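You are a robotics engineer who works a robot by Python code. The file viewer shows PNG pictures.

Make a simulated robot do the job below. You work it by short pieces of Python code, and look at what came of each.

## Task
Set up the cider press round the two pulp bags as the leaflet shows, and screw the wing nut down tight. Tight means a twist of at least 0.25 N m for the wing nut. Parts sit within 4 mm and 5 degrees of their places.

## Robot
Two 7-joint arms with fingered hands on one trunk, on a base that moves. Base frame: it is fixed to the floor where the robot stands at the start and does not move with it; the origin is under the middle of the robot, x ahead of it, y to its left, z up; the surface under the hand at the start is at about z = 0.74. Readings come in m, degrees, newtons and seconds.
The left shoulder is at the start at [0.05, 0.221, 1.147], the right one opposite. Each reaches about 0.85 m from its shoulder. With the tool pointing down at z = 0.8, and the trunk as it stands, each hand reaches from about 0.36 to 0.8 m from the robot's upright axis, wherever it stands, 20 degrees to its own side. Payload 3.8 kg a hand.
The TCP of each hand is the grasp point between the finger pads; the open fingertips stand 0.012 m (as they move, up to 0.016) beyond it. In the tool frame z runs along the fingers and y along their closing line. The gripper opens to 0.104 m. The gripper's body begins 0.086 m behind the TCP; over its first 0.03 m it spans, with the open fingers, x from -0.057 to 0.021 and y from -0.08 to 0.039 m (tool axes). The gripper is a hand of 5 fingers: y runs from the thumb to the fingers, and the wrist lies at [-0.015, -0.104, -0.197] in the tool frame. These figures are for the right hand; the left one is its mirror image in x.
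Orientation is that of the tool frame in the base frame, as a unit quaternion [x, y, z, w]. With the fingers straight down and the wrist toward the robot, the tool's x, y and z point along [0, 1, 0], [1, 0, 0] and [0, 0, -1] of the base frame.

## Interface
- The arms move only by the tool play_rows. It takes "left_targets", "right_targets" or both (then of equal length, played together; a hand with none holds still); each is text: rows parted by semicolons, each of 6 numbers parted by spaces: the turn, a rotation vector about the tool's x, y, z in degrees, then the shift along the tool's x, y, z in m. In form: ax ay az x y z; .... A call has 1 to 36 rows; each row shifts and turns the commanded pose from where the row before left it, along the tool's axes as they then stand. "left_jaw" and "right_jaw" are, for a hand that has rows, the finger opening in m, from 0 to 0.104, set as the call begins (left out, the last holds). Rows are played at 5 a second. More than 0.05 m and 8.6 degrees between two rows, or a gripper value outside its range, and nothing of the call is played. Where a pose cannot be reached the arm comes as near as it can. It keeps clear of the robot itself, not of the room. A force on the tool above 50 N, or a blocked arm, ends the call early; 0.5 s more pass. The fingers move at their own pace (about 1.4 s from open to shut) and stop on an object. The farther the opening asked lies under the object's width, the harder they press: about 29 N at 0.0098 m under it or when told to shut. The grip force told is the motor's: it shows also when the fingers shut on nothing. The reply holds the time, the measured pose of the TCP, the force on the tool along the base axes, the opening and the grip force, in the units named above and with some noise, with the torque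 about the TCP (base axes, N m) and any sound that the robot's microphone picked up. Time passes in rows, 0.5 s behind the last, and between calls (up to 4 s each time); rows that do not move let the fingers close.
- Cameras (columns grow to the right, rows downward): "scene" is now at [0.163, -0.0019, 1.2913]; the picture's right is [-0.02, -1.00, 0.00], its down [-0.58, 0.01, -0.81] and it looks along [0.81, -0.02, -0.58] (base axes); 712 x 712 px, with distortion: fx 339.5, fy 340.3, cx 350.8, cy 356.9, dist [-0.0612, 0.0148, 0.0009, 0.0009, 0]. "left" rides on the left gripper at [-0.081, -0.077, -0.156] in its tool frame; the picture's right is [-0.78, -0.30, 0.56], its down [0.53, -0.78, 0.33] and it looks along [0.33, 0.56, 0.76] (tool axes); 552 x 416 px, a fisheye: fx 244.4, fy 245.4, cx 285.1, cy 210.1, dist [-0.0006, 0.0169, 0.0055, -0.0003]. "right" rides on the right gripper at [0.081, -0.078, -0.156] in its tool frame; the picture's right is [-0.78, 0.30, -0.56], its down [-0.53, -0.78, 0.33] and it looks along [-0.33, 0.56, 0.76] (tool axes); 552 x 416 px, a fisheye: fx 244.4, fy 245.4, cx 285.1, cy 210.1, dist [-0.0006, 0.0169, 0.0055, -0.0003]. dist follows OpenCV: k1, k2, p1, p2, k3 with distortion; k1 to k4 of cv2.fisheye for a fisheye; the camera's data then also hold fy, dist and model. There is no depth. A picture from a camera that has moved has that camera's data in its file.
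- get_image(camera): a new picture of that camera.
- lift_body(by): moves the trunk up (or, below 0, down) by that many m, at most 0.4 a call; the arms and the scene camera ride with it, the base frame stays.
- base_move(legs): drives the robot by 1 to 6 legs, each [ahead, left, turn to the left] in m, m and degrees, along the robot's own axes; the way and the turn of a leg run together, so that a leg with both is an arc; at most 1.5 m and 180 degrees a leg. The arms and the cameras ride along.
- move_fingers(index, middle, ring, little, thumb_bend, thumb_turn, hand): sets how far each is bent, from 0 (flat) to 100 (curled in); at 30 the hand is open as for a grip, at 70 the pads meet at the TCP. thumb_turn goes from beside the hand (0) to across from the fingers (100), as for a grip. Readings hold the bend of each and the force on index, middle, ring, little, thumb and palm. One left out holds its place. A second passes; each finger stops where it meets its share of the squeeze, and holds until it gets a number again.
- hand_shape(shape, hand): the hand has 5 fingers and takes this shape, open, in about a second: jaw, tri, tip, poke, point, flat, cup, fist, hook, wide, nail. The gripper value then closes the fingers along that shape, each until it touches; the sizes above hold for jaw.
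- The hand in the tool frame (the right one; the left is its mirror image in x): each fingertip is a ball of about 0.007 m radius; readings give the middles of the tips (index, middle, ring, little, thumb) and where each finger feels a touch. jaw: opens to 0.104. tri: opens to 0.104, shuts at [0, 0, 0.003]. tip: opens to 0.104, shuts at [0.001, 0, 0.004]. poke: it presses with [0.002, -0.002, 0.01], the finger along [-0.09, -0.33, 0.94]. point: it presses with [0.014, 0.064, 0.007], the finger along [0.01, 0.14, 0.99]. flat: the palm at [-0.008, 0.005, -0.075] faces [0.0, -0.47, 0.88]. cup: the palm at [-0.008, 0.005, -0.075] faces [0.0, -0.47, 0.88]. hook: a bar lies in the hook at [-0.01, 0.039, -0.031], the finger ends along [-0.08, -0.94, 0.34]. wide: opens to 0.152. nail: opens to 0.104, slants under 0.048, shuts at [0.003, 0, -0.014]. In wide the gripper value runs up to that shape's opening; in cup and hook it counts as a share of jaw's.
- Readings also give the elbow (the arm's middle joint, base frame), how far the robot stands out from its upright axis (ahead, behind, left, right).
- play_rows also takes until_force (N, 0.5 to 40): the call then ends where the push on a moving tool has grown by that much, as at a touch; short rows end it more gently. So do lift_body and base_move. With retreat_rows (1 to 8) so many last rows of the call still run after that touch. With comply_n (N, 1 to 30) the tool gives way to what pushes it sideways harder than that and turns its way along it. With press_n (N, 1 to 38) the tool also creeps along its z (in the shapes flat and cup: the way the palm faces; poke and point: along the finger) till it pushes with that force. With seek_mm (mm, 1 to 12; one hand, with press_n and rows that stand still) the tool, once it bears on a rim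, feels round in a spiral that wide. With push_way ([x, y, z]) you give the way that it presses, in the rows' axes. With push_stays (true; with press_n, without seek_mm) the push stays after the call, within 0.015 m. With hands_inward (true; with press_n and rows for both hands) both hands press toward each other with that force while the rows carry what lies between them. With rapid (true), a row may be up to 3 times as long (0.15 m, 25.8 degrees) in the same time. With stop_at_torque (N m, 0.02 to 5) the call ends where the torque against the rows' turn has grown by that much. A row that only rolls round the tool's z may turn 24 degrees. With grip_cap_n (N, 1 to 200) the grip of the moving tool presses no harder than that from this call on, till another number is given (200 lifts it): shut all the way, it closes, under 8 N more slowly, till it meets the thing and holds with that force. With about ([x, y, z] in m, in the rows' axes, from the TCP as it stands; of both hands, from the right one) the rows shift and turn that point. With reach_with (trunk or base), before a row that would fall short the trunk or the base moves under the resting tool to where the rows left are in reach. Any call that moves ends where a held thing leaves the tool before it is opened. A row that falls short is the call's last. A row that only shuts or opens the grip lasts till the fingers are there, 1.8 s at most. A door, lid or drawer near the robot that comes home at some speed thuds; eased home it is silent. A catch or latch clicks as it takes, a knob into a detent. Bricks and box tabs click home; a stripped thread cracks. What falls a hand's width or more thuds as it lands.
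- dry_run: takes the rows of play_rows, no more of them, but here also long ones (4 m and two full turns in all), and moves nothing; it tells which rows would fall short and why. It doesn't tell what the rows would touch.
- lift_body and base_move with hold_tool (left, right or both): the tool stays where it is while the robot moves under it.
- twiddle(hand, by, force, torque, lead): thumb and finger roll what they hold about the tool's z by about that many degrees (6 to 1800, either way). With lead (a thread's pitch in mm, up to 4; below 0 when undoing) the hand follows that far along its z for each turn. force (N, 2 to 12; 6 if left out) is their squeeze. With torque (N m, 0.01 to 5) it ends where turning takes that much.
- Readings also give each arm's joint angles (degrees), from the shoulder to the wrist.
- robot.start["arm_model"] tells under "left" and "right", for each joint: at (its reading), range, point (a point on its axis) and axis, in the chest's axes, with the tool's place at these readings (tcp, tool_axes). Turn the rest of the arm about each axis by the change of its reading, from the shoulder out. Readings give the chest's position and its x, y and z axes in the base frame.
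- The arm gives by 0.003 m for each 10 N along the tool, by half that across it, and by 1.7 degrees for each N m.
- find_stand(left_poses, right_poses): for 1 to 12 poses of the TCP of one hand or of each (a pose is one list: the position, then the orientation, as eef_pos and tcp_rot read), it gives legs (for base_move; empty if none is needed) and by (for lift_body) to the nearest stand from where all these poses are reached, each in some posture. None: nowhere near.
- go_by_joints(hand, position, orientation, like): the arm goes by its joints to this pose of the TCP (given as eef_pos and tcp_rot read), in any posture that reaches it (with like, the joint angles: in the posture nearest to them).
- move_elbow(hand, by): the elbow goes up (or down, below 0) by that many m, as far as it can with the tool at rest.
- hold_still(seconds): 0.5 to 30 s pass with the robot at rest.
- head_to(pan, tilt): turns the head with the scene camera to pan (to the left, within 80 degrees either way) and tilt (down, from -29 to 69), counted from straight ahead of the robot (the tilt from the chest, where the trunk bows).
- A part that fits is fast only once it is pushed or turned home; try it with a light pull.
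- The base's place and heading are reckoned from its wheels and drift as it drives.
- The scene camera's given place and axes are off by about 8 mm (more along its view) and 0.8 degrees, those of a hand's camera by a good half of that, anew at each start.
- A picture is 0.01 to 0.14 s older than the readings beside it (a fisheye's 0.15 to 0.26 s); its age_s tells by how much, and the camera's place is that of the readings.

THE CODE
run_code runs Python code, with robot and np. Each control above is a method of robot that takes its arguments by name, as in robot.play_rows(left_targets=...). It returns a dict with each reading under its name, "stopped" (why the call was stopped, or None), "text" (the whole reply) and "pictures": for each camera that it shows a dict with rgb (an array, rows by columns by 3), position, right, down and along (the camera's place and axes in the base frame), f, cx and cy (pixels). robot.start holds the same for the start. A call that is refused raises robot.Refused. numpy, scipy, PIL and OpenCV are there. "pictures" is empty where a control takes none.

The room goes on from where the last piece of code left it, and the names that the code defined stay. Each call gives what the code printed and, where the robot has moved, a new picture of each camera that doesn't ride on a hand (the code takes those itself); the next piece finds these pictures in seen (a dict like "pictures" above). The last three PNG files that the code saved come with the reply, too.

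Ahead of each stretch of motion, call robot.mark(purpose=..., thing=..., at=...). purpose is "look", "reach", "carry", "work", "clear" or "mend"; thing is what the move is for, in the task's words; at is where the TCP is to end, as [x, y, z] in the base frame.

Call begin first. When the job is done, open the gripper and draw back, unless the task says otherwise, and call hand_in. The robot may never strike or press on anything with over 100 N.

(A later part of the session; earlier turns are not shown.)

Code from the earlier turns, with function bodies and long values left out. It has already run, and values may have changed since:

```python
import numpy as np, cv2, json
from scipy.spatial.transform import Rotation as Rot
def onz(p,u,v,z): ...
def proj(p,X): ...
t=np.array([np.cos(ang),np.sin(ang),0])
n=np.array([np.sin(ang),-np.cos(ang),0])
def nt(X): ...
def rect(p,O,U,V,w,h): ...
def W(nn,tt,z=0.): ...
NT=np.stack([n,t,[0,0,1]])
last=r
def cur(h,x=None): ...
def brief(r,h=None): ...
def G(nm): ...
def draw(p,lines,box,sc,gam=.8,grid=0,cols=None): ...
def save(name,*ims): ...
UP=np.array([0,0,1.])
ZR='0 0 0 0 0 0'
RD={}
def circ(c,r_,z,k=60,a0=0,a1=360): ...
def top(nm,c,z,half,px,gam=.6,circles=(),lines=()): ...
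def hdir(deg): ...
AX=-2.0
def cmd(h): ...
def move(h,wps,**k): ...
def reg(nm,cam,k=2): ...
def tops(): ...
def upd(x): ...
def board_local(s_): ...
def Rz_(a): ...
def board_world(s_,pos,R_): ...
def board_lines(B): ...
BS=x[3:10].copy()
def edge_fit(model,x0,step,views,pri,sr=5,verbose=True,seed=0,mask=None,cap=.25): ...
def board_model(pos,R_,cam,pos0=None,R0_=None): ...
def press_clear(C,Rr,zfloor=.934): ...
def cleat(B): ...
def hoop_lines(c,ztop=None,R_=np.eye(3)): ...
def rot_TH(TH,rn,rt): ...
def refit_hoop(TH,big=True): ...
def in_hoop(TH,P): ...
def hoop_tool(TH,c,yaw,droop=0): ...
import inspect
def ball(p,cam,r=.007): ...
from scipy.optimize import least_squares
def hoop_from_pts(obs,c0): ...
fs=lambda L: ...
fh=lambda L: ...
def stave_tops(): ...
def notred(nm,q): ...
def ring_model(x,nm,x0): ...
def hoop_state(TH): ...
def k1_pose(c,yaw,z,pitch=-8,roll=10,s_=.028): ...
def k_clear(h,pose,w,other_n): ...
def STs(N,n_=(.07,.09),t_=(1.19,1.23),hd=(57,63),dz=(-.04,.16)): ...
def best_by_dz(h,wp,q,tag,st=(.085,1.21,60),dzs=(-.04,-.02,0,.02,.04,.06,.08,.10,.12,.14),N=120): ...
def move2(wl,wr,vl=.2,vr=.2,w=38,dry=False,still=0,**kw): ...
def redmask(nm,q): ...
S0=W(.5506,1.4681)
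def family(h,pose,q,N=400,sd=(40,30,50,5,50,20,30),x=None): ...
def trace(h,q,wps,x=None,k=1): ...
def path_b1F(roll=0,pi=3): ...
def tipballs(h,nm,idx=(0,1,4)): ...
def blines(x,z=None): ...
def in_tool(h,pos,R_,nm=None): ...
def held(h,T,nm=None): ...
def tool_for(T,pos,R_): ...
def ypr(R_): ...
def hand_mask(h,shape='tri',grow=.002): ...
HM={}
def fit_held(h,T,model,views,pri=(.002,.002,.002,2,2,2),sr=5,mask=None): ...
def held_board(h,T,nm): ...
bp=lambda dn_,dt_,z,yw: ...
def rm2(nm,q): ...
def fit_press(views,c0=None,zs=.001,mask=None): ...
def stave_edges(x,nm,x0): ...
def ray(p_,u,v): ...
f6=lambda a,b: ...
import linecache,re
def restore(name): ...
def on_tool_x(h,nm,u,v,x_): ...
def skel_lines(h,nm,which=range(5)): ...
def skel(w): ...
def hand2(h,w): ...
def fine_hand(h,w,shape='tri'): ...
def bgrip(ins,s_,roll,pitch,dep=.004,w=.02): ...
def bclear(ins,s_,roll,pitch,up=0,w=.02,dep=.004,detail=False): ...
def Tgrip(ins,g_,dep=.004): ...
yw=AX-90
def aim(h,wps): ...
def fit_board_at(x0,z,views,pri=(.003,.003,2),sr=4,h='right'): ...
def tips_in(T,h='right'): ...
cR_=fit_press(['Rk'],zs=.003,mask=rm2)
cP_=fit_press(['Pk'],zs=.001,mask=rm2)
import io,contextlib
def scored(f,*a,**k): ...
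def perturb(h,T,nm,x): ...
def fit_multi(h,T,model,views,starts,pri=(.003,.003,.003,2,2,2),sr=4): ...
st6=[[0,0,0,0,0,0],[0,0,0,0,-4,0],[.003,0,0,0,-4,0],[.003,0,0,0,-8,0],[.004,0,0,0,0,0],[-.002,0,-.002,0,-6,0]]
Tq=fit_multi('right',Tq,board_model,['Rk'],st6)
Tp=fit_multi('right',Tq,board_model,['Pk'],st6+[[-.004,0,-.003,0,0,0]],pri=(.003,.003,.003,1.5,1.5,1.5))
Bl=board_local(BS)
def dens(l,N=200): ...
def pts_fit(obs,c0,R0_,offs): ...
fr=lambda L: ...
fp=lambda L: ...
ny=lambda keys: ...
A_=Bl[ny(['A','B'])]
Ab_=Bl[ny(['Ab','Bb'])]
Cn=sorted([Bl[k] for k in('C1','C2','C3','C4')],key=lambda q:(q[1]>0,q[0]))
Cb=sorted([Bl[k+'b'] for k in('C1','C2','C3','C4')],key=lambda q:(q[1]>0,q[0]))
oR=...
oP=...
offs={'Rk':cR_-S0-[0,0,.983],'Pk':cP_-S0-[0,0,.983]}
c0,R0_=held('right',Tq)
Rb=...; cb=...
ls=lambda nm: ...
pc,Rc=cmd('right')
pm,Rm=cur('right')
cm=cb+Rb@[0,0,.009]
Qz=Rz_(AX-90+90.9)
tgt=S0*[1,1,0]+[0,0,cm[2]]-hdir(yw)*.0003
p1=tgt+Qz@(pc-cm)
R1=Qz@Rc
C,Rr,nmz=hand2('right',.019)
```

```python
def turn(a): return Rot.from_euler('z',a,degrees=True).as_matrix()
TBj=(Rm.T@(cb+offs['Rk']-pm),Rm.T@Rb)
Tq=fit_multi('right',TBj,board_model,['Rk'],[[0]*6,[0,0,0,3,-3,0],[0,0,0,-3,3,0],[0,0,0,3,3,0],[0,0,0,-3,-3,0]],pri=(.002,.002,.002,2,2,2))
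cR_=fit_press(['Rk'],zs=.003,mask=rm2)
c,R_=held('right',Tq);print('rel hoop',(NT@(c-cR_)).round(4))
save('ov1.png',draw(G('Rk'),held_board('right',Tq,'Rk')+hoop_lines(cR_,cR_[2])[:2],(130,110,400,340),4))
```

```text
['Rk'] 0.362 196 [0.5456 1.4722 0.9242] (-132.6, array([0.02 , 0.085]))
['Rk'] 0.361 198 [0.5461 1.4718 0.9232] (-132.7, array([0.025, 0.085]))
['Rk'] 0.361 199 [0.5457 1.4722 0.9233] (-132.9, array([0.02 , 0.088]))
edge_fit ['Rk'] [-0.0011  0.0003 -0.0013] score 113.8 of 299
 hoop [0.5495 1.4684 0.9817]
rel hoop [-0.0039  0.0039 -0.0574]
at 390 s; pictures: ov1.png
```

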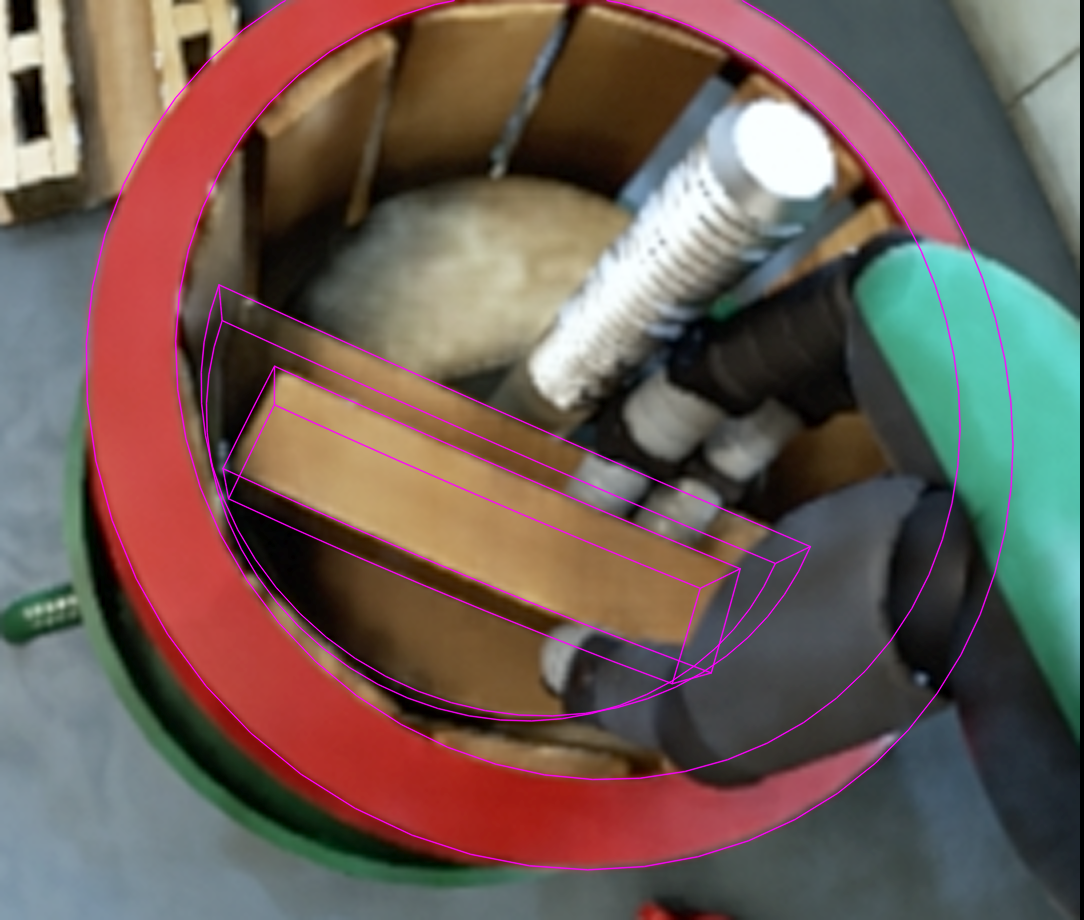

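```python
robot.mark(purpose='mend',thing='half-board 1',at=[float(v) for v in W(.573,1.427,.966)])
pc,Rc=cmd('right');ax0=W(.5503,1.4681)
wps=[(ax0+turn(a)@(pc-ax0)+UP*min(.005,a*.001),turn(a)@Rc) for a in (5,12,20,28,35,42)]
move('right',wps,v=.03,w=22,acc=1,until_force=3,still=1)
reg('Rk','right');reg('Pk','scene')
cR_=fit_press(['Rk'],zs=.003,mask=rm2);cP_=fit_press(['Pk'],zs=.001,mask=rm2)
ls=lambda nm:held_board('right',TBj,nm)
save('a.png',draw(G('Rk'),[],(160,150,360,320),5,gam=.6,grid=20),draw(G('Pk'),[],(220,230,350,335),8,gam=.6,grid=20))
```

```text
t 393.0 stopped None base [0.0747 1.2168] 58.1 chest [0.9121, 0.8233, 1.1438]
right nt [0.571  1.4257 0.9688] F [0.2, -0.4, -1.2] M [-0.02, -0.02, 0.03] w 0.0177 g 12.6 [7.0, 4.1, 0.0, 0.0, 10.9, 0.1] q [98.7, 86.1, -83.4, 113.5, 102.2, -69.4, 2.7]
  * right_touch [[0.0088, 0.0106, 0.0041], [-0.0085, 0.0129, 0.004], None, None, [0.0, -0.0124, 0.0033]]
  * right joints allow a turn about the tool's z of [180.0, -130.0]
   off target mm [ 0.8 -0.5 -1.5] deg 0.19
edge_fit ['Rk'] [-0.0006 -0.0013  0.0002] score 101.2 of 271
 hoop [0.55   1.4668 0.9832]
edge_fit ['Pk'] [-0.0015 -0.001  -0.0001] score 79.7 of 207
 hoop [0.5491 1.4671 0.9829]
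at 393 s; pictures: scene
```

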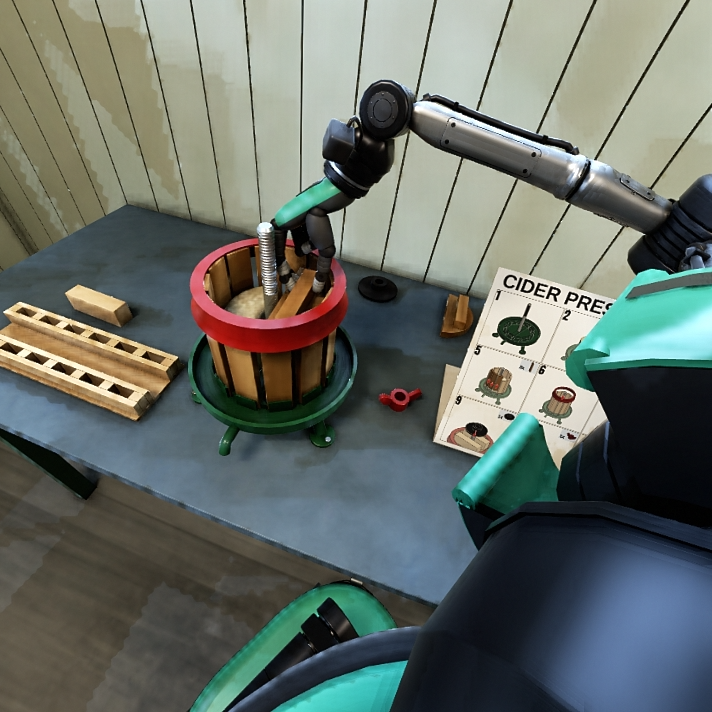

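View /workdir/runs/start0/a.png

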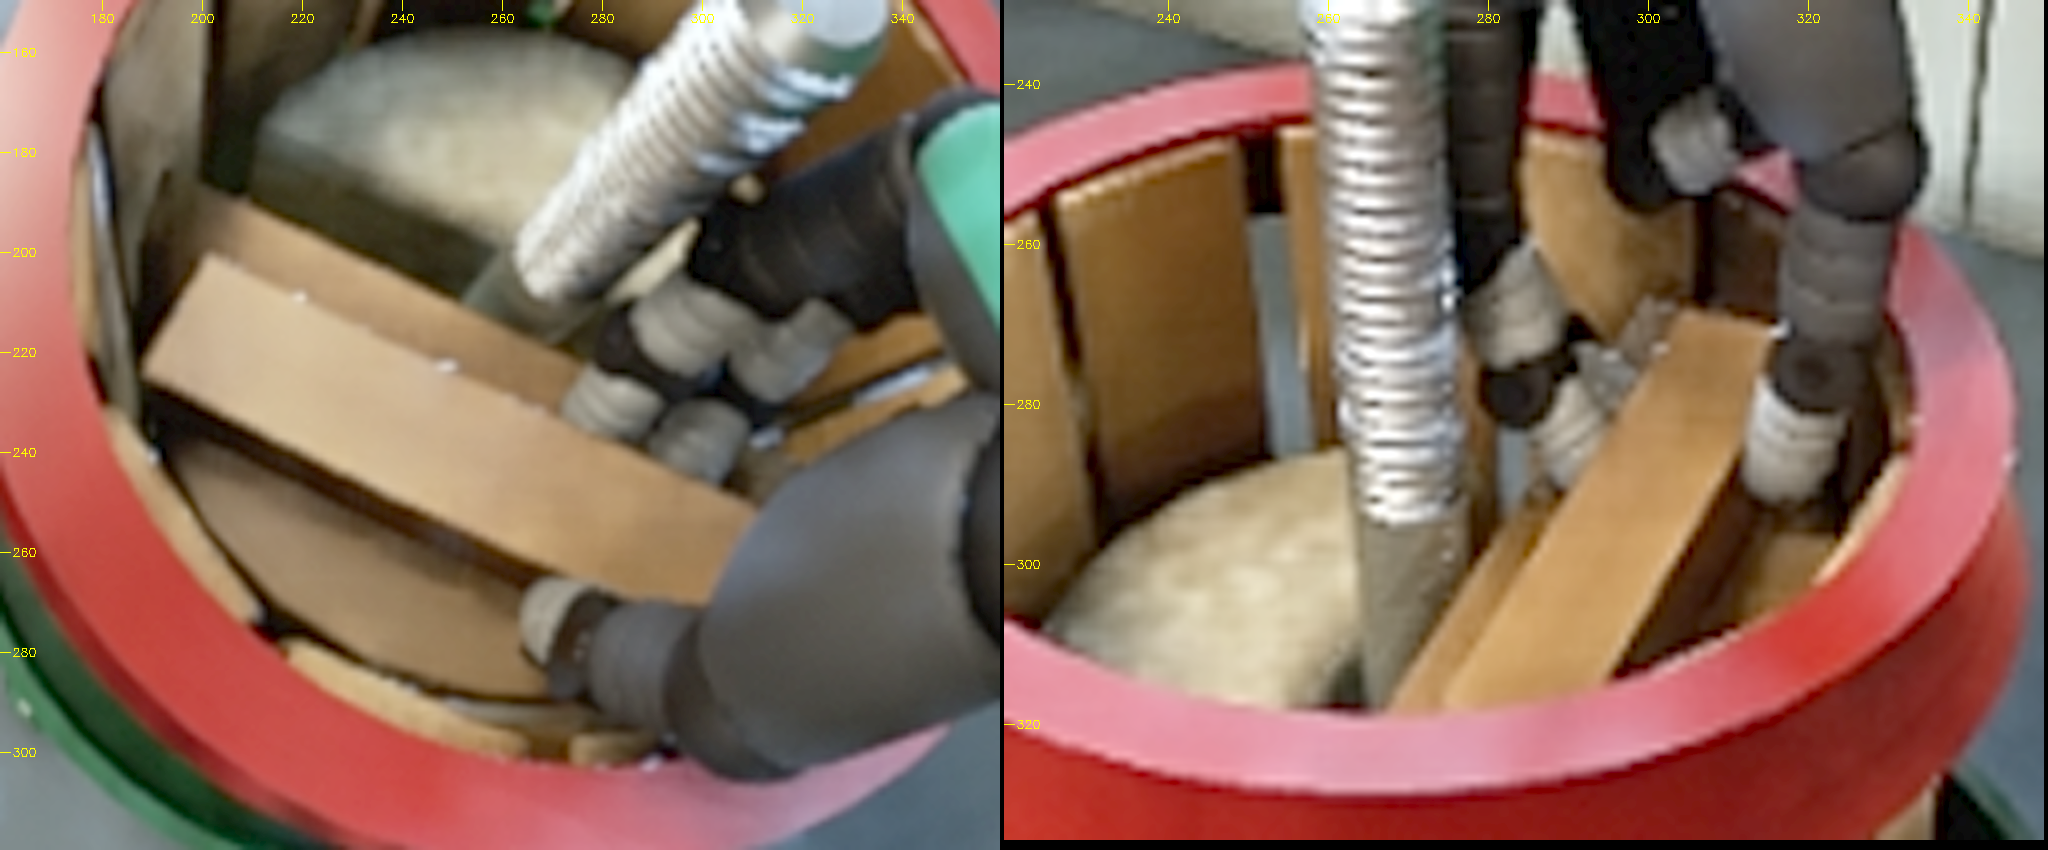

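```python
fp=lambda L:(np.array(L)-[1004,0])/8+[220,230]-.5
oR=[('Rk',A_,fr((178,172))),('Rk',dens([Bl['A'],Bl['B']]),fr([(300,222),(450,300),(585,362)])),('Rk',dens(Bl['arc']),fr([(175,470),(215,555),(290,625),(400,675),(540,697)])),
    ('Rk',Cn[0],fr((210,255))),('Rk',Cn[1],fr((142,372))),('Rk',dens([Cn[1],Cn[3]]),fr([(300,455),(520,562)])),('Rk',dens([Cn[0],Cn[2]]),fr([(400,345),(560,418),(755,510)]))]
oP=[('Pk',Cn[2],fp((1683,308))),('Pk',dens([Cn[0],Cn[2]]),fp([(1600,440),(1450,690)])),('Pk',dens([Cn[1],Cn[3]]),fp([(1735,470),(1610,675)])),('Pk',dens([Bl['A'],Bl['B']]),fp([(1530,510),(1400,695)]))]
offs={'Rk':cR_-S0-[0,0,.983],'Pk':cP_-S0-[0,0,.983]}
c0,R0_=held('right',TBj)
for o_ in (oR,oR+oP): cb,Rb=pts_fit(o_,c0,R0_,offs)
ls=lambda nm:board_lines(board_world(BS,cb+offs[nm],Rb))+[circ(S0+offs[nm],.0085,z_) for z_ in (.95,1.054)]
save('ov2.png',draw(G('Rk'),ls('Rk'),(160,120,360,320),5,gam=.6),draw(G('Pk'),ls('Pk'),(220,215,350,335),8,gam=.6))
```

```text
rms 0.97 rel. hoop [ 0.005  -0.0007  0.9302] (-96.2, array([-0.222,  0.079]))
rms 0.97 rel. hoop [ 0.0044 -0.0003  0.9272] (-96.2, array([-0.212,  0.085]))
at 393 s; pictures: none, as the robot has not moved
```

View /workdir/runs/start0/ov2.png

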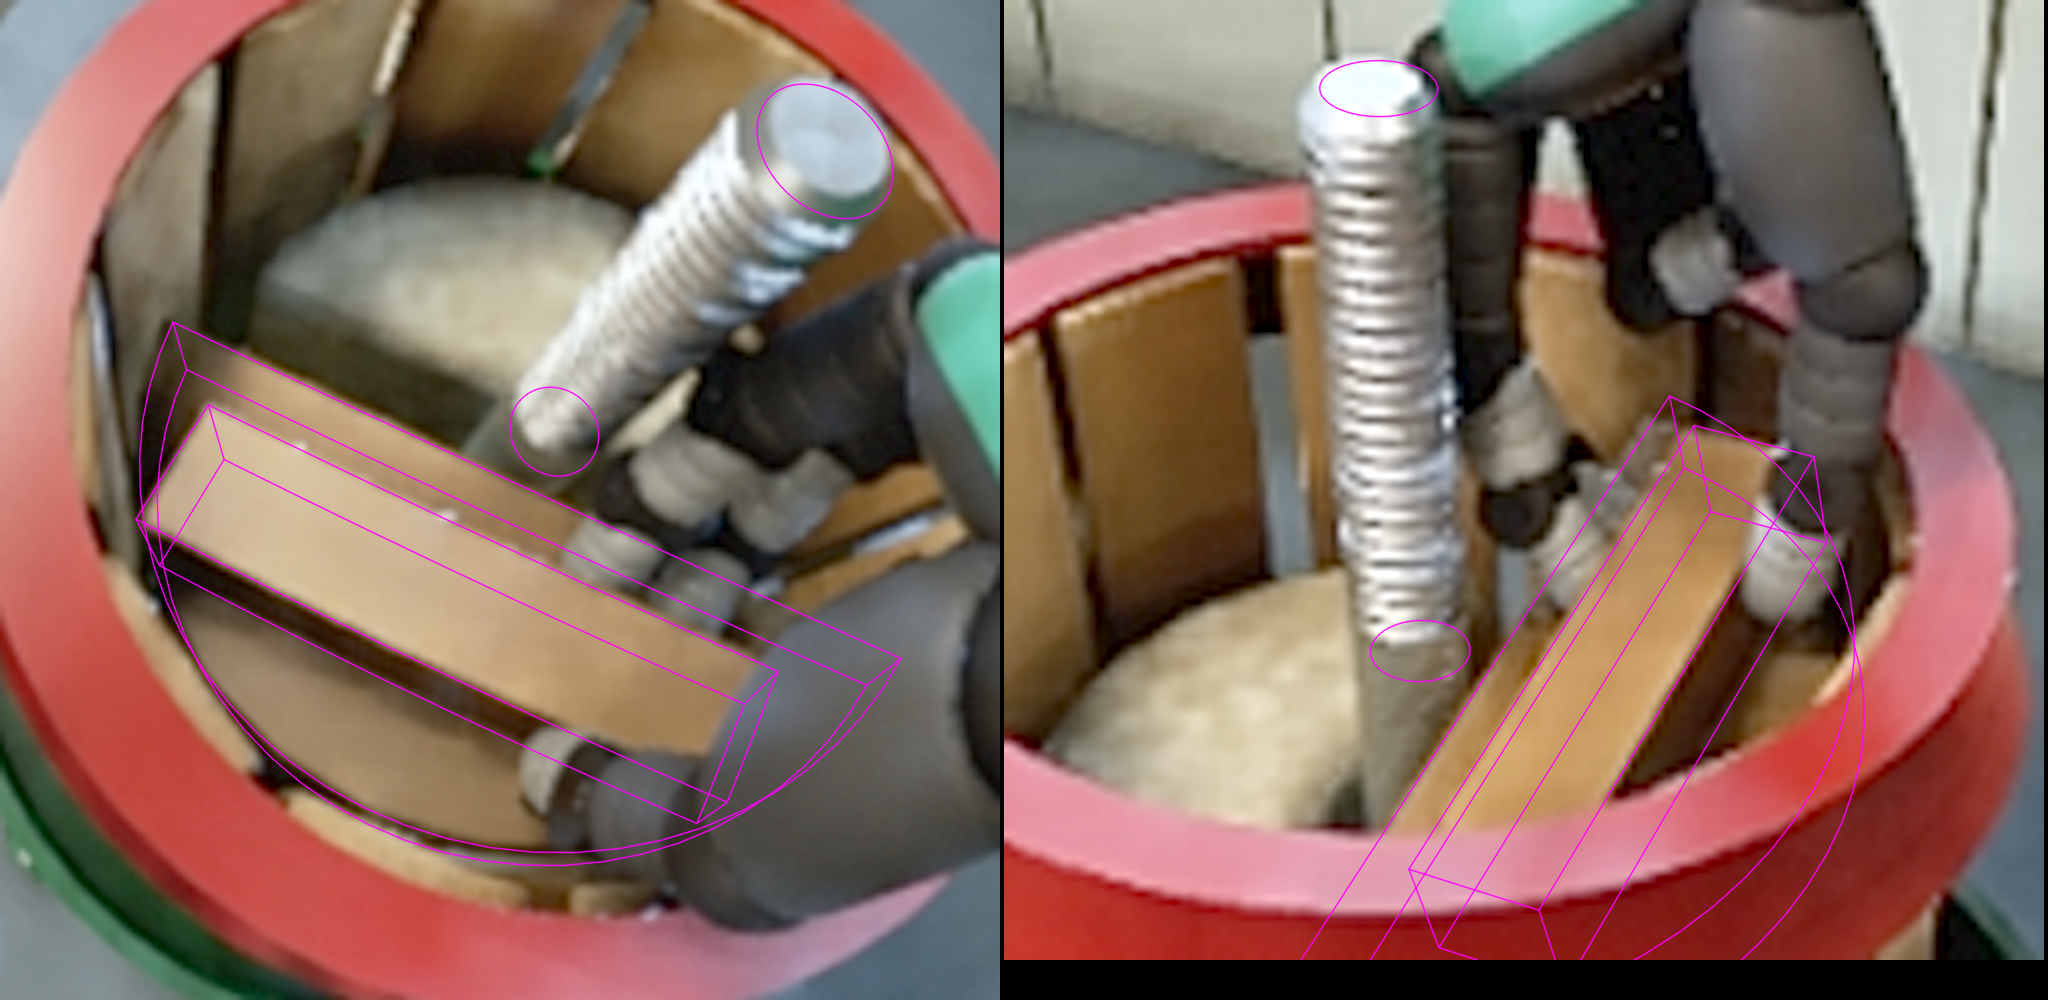

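```python
robot.mark(purpose='carry',thing='half-board 1',at=[float(v) for v in W(.574,1.427,.955)])
pc,Rc=cmd('right')
p1=ax0+turn(3)@(pc-ax0)+.001*n;R1=turn(3)@Rc
move('right',[(p1,R1),(p1-.016*UP,R1)],v=.02,w=12,acc=1,until_force=3,still=1)
reg('Rk','right');reg('Pk','scene')
cR_=fit_press(['Rk'],zs=.003,mask=rm2)
save('ov1.png',draw(G('Rk'),[],(160,150,360,320),5,gam=.6,grid=20),draw(G('Pk'),[],(220,230,350,335),8,gam=.6,grid=20))
```

```text
t 395.4 stopped stopped in row 8 (right hand): the force on the tool changed by as much as was asked; the commanded pose now lies on the row's line, as far along as the tool got base [0.0747 1.2168] 58.1 chest [0.9118, 0.8233, 1.1438]
right nt [0.574  1.4276 0.9553] F [-0.6, -0.2, 1.1] M [0.04, 0.01, 0.03] w 0.018 g 12.3 [8.1, 3.2, 0.0, 0.1, 12.3, 0.0] q [96.9, 85.4, -84.0, 111.8, 103.1, -68.1, -2.2]
  * right_touch [[0.0087, 0.011, 0.0055], [-0.0088, 0.0108, 0.0045], None, None, [0.0009, -0.0128, 0.0031]]
  * right joints allow a turn about the tool's z of [180.0, -140.0]
  * stopped in row 8 (right hand) the force on the tool changed by as much as was asked; the commanded pose now lies on the row's line, as far along as the tool got
   off target mm [0.4 0.3 1. ] deg 0.21
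edge_fit ['Rk'] [-0.0008 -0.0006  0.0005] score 103.5 of 275
 hoop [0.5498 1.4675 0.9835]
at 395 s; pictures: scene
```

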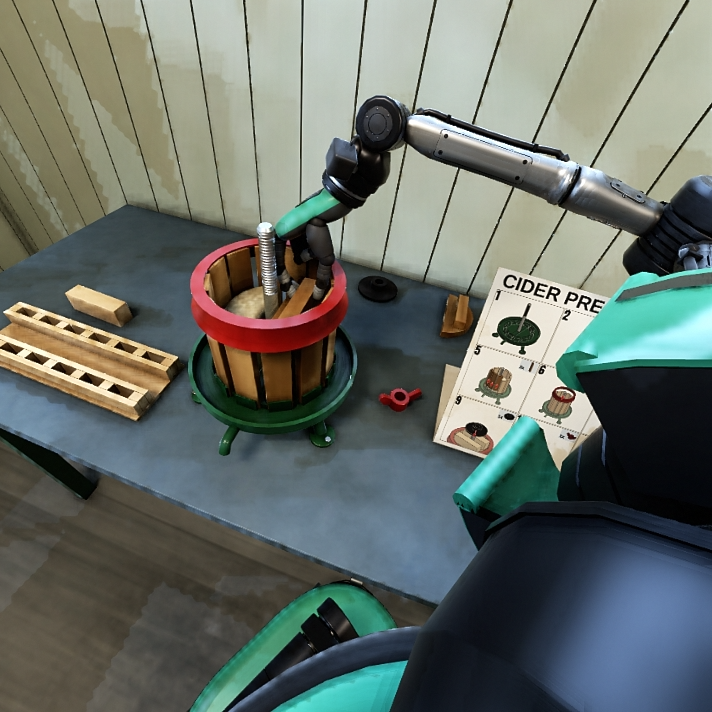

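View /workdir/runs/start0/ov1.png

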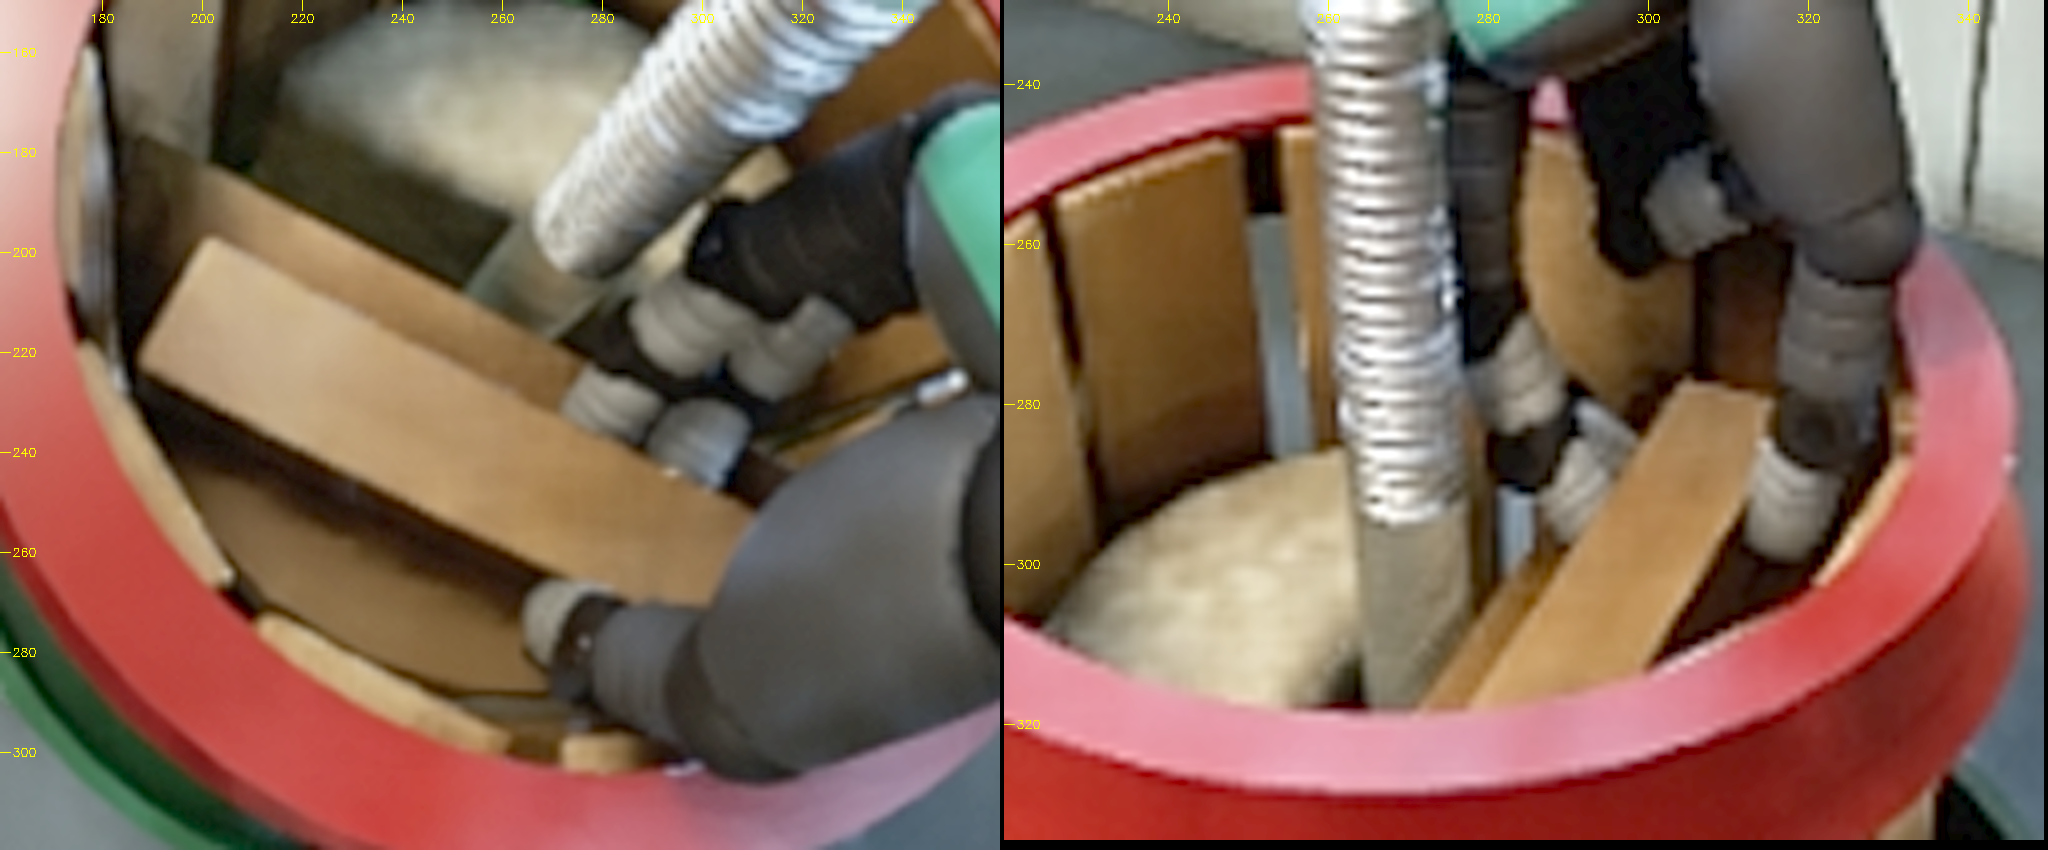

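```python
oR=[('Rk',A_,fr((135,135))),('Rk',dens([Bl['A'],Bl['B']]),fr([(250,190),(450,290),(585,360)])),('Rk',dens(Bl['arc']),fr([(240,590),(330,650),(440,688),(540,693)])),
    ('Rk',Cn[0],fr((208,238))),('Rk',Cn[1],fr((138,358))),('Rk',dens([Cn[1],Cn[3]]),fr([(300,448),(520,572)])),('Rk',dens([Cn[0],Cn[2]]),fr([(400,335),(560,412),(755,508)]))]
oP=[('Pk',Cn[2],fp((1688,380))),('Pk',dens([Cn[0],Cn[2]]),fp([(1620,480),(1480,700)])),('Pk',dens([Cn[1],Cn[3]]),fp([(1735,520),(1650,660)])),('Pk',dens([Bl['A'],Bl['B']]),fp([(1535,555),(1425,700)]))]
offs={'Rk':cR_-S0-[0,0,.983],'Pk':cP_-S0-[0,0,.983]}
for o_ in (oR,oR+oP): cb,Rb=pts_fit(o_,S0+[0,0,.917],Rz_(-93),offs)
```

```text
rms 1.11 rel. hoop [-0.0026 -0.0011  0.9181] (-90.1, array([-0.013,  0.081]))
rms 1.0 rel. hoop [-0.0029 -0.0009  0.9165] (-90.2, array([-0.007,  0.082]))
at 395 s; pictures: none, as the robot has not moved
```

```python
pc,Rc=cmd('right');cen=cb+Rb@[.04,0,0]
move('right',[(cen+turn(-2.5)@(pc-cen)+.0013*n+.0005*t+.0005*UP,turn(-2.5)@Rc)],v=.02,w=10,acc=1,quiet=True);brief(last,'right')
robot.mark(purpose='clear',thing='half-board 1',at=[float(v) for v in W(.58,1.42,1.07)])
upd(robot.play_rows(right_targets=ZR,right_jaw=.028));brief(last,'right')
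reg('Rk','right');reg('Pk','scene')
cR_=fit_press(['Rk'],zs=.003,mask=rm2)
save('ov2.png',draw(G('Rk'),[],(160,150,360,320),5,gam=.6,grid=20),draw(G('Pk'),[],(220,230,350,335),8,gam=.6,grid=20))
```

```text
t 396.1 stopped None base [0.0747 1.2168] 58.1 chest [0.9118, 0.8236, 1.1438]
right nt [0.5739 1.4272 0.9553] F [-1.3, 1.5, 0.5] M [0.04, -0.04, 0.05] w 0.018 g 11.8 [7.2, 4.3, 0.1, 0.7, 11.6, 0.0] q [96.8, 86.0, -83.9, 112.6, 102.2, -67.5, 0.3]
  * right_touch [[0.0079, 0.0112, 0.0054], [-0.0087, 0.011, 0.0038], None, [-0.0491, 0.0102, -0.0407], [-0.0004, -0.0131, 0.0033]]
  * right joints allow a turn about the tool's z of [180.0, -150.0]
t 397.2 stopped None base [0.0747 1.2168] 58.1 chest [0.9121, 0.8235, 1.1438]
right nt [0.5743 1.4272 0.9549] F [0.3, 0.3, -0.4] M [-0.02, -0.01, -0.03] w 0.0266 g 0.1 [0.1, 0.1, 0.0, 0.0, 0.6, 0.0] q [96.8, 86.0, -83.9, 112.6, 102.1, -67.5, 0.5]
  * left_mean force [0.01, -0.26, 0.22]
  * right_mean force [-0.09, 0.78, 0.55]
  * right_touch [None, None, None, None, [-0.0055, -0.0397, -0.018]]
  * right joints allow a turn about the tool's z of [180.0, -150.0]
edge_fit ['Rk'] [ 0.0003 -0.0021  0.0007] score 104.4 of 278
 hoop [0.5509 1.466  0.9837]
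at 397 s; pictures: scene
```

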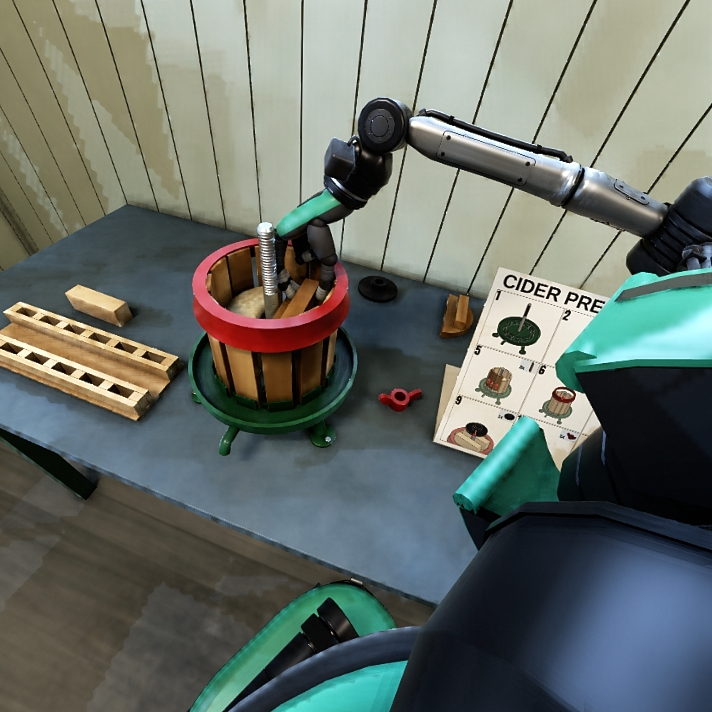

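View /workdir/runs/start0/ov2.png

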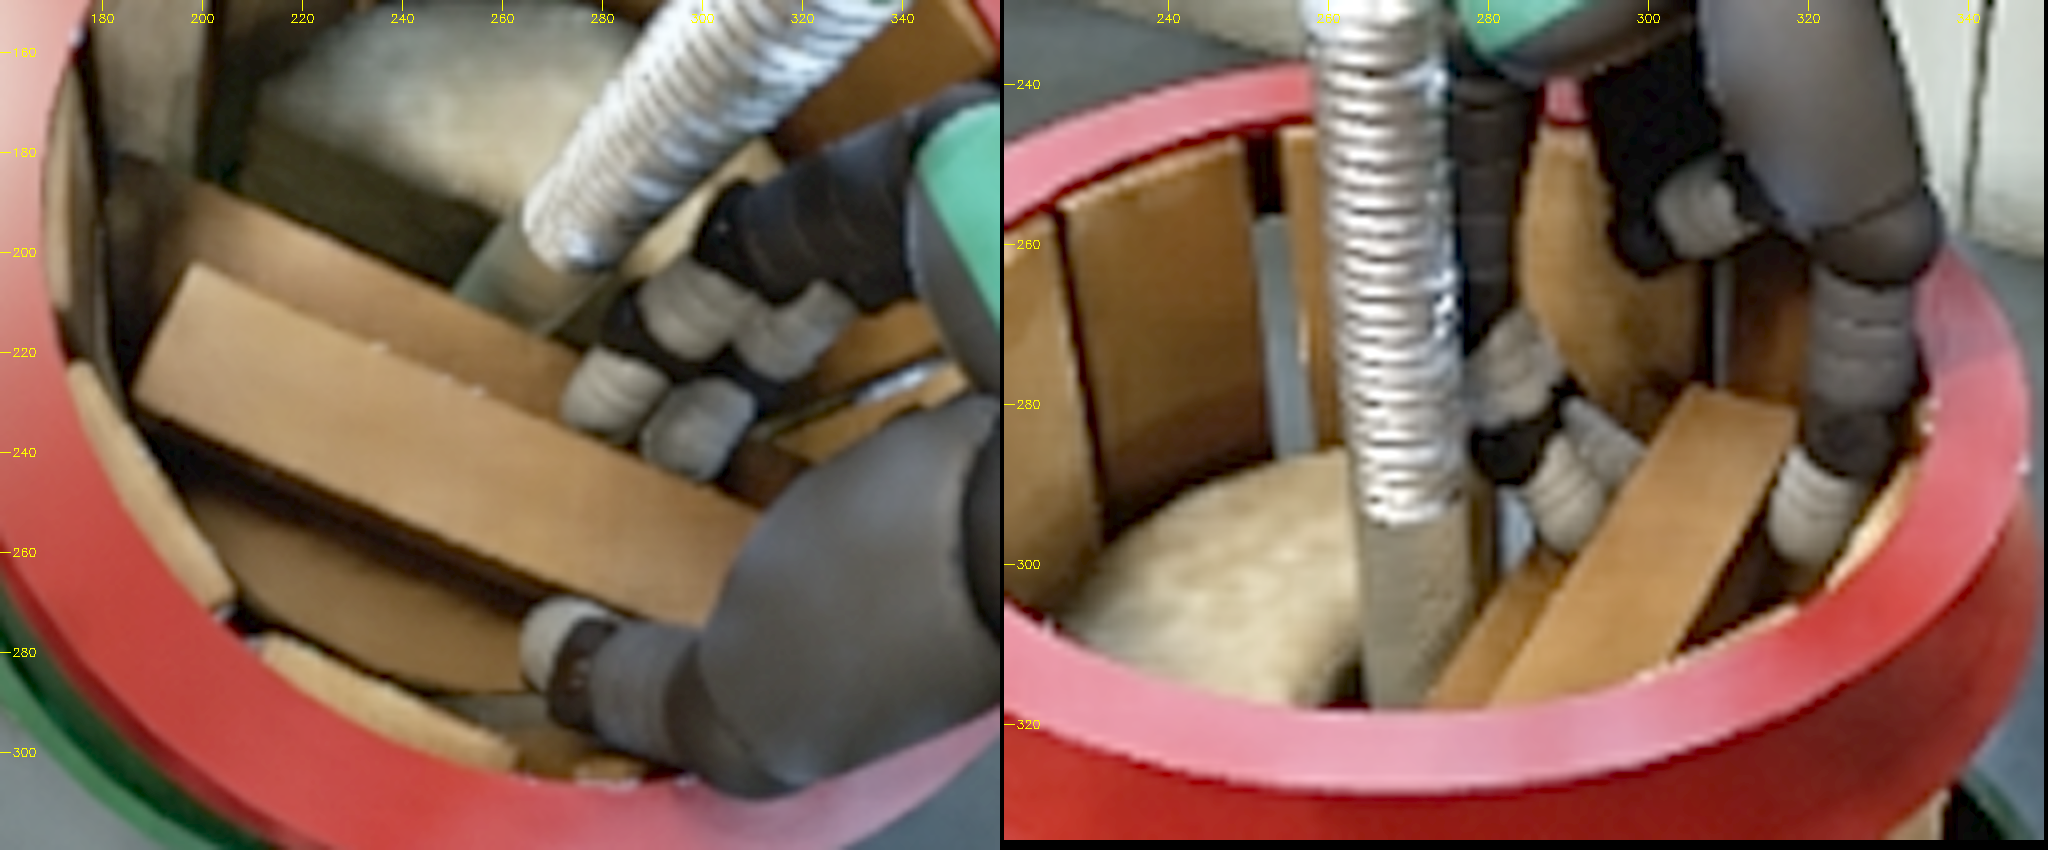

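```python
pc,Rc=cmd('right')
move('right',[(pc+.012*UP+.0007*t,Rc),(pc+.04*UP+.0007*t,Rc),(pc+.115*UP+.01*n-.01*t,Rc)],v=[.04,.08,.15],acc=1,still=1)
reg('RB2','right');reg('PB2','scene');HM.clear()
cR_=fit_press(['RB2'],zs=.003,mask=rm2);cP_=fit_press(['PB2'],zs=.001,mask=rm2)
def in_basket(nm,q):
    p_=G(nm);X_=onz(p_,q[0],q[1],.981);return np.hypot(*(X_-S0)[:2])<.079
def fit_board_in(x0,views,pri=(.003,.003,3,.003),sr=4,h='right'):
    HM.clear();hm=hand_mask(h)
    return edge_fit(lambda x,nm,x0:board_model(W(x[0],x[1],x[3]),Rz_(x[2]),G(nm)['position'],W(x0[0],x0[1],x0[3]),Rz_(x0[2])),x0,[.001,.001,1,.001],views,pri,sr,mask=lambda nm,q:hm(nm,q) and in_basket(nm,q))
bb1=fit_board_in([.5495,1.4675,-92.5,.917],['RB2']);bb1=fit_board_in(bb1,['RB2','PB2'],sr=3)
ls=blines(bb1,bb1[3])+[circ(S0,.0085,z_) for z_ in (.95,1.054)]+hoop_lines(S0,.983)[:2]
save('ov1.png',draw(G('RB2'),ls,(140,110,340,320),5,gam=.6),draw(G('PB2'),ls,(185,215,355,335),6,gam=.6))
```

```text
t 399.2 stopped None base [0.0747 1.2168] 58.1 chest [0.912, 0.8233, 1.1438]
right nt [0.5862 1.4194 1.0698] F [-1.1, 0.3, 0.0] M [-0.04, 0.02, 0.04] w 0.0268 g 0.0 [0.0, 0.1, 0.0, 0.0, 0.1, 0.0] q [104.5, 82.0, -73.0, 105.7, 107.8, -85.1, 2.3]
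  * right joints allow a turn about the tool's z of [140.0, -80.0]
   off target mm [ 0.2  2.2 -0.5] deg 0.27
edge_fit ['RB2'] [-0.0003 -0.0005  0.0009] score 77.3 of 212
 hoop [0.5503 1.4676 0.9839]
edge_fit ['PB2'] [-0.0014 -0.0009  0.0001] score 90.9 of 235
 hoop [0.5492 1.4672 0.9831]
edge_fit ['RB2'] [  0.5476   1.4696 -89.5724   0.9181] score 53.6 of 142
edge_fit ['RB2', 'PB2'] [  0.5475   1.4697 -89.3755   0.9167] score 75.9 of 201
at 399 s; pictures: scene
```

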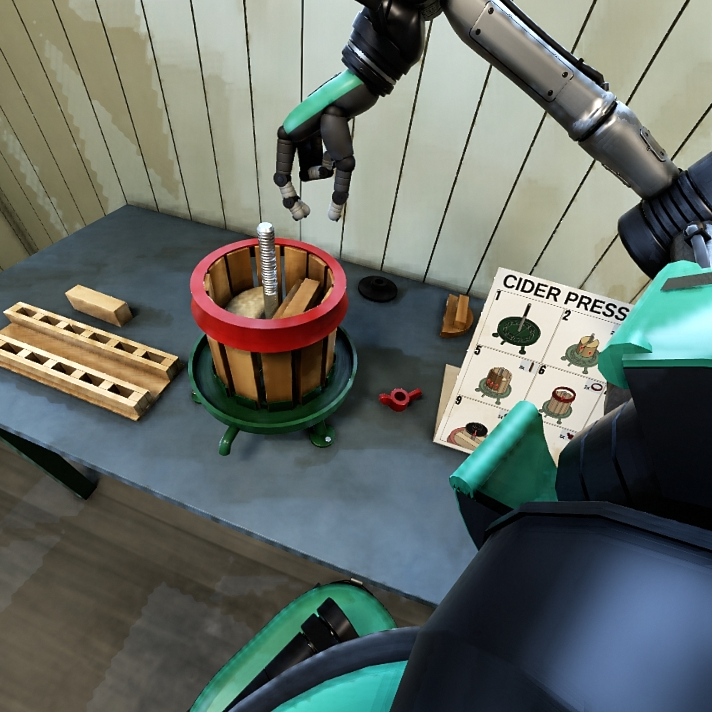

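View /workdir/runs/start0/ov1.png

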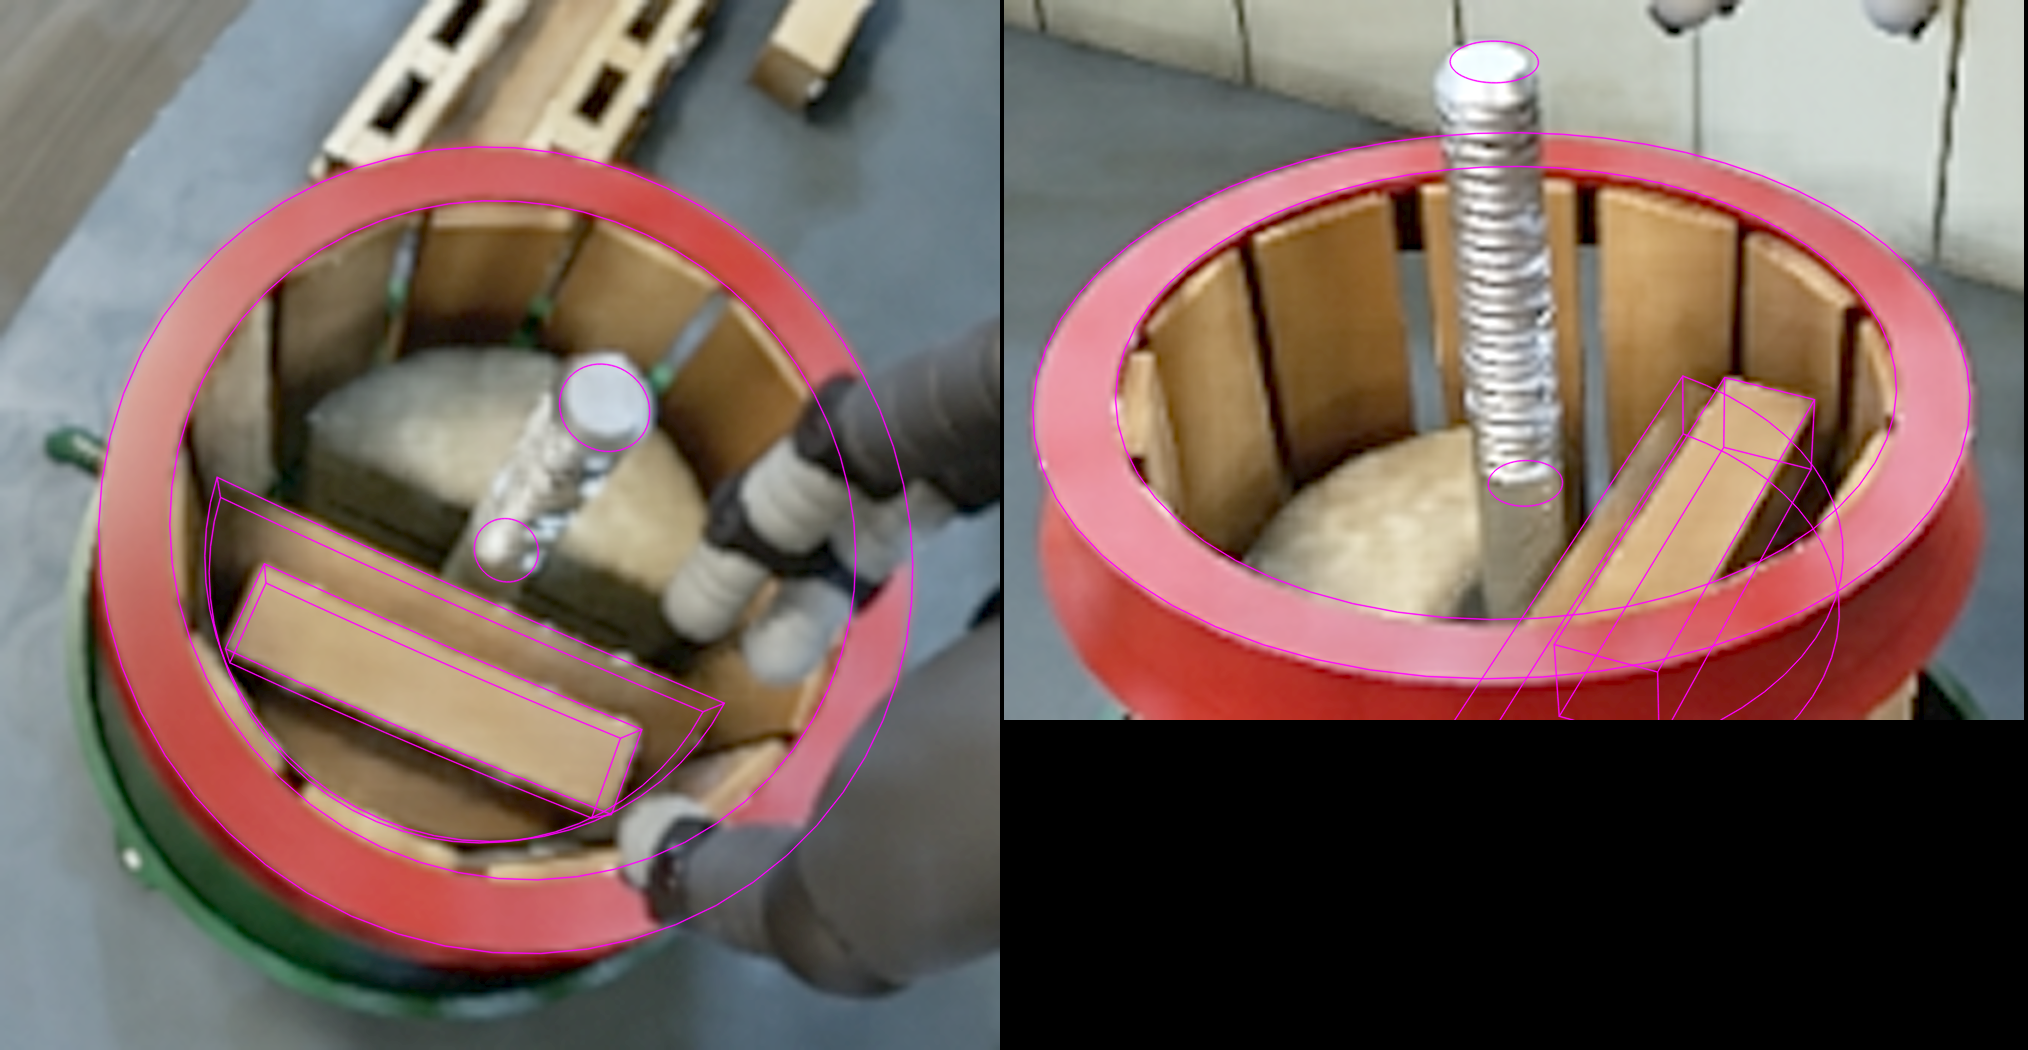

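```python
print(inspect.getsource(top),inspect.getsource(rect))
def press_top(nm,z,half=.11,res=.00022,lines=(),c=None,a=None,gam=.6):
    """view from above in the press's axes: n up, t to the left"""
    c=S0*[1,1,0] if c is None else c;a=AX if a is None else a;N=int(2*half/res);u_=-hdir(a+90);v_=-hdir(a)
    im=rect(G(nm),c-(u_+v_)*half+[0,0,z],u_*2*half,v_*2*half,N,N);im=np.ascontiguousarray((255*(im/255.)**gam).astype(np.uint8))
    for l in lines:
        l=np.array(l)-c;cv2.polylines(im,[np.round(np.stack([(l@u_+half),(l@v_+half)],1)/(2*half)*(N-1)*16).astype(np.int32)],False,(255,0,255),1,cv2.LINE_AA,4)
    return im
rad=[np.array([S0+hdir(AX+15+30*k)*r_ for r_ in (.07,.09)]) for k in range(12)]
par=[np.array([S0+hdir(AX+90)*d+hdir(AX)*e_ for e_ in (-.08,.08)]) for d in (-.056,-.0328,-.0124,.0124,.02)]
save('ov2.png',press_top('RB2',.979,lines=rad+tops()),press_top('RB2',.9567,lines=par[:2]))
save('a.png',press_top('RB2',.917,lines=par[2:]),press_top('RB0',.917,lines=par[2:]))
```

```text
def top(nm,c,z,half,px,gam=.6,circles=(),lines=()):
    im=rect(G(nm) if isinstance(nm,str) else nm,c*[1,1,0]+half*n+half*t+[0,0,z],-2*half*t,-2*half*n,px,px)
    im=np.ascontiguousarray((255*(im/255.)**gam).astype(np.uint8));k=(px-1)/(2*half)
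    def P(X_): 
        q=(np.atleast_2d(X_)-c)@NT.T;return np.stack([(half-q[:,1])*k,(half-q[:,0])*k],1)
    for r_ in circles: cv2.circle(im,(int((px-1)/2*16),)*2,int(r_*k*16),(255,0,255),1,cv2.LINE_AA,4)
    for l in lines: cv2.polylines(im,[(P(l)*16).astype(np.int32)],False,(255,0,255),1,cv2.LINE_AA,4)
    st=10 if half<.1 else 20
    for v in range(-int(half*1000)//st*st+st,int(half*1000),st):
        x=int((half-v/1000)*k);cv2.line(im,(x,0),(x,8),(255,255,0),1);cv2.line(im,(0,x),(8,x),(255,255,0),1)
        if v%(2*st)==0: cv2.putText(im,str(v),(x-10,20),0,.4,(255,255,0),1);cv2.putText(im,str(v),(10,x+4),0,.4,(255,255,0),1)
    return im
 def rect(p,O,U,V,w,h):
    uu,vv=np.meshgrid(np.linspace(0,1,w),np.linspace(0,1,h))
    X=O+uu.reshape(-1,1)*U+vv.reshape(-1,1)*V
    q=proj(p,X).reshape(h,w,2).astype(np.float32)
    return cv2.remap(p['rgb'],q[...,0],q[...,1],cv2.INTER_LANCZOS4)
at 399 s; pictures: none, as the robot has not moved
```

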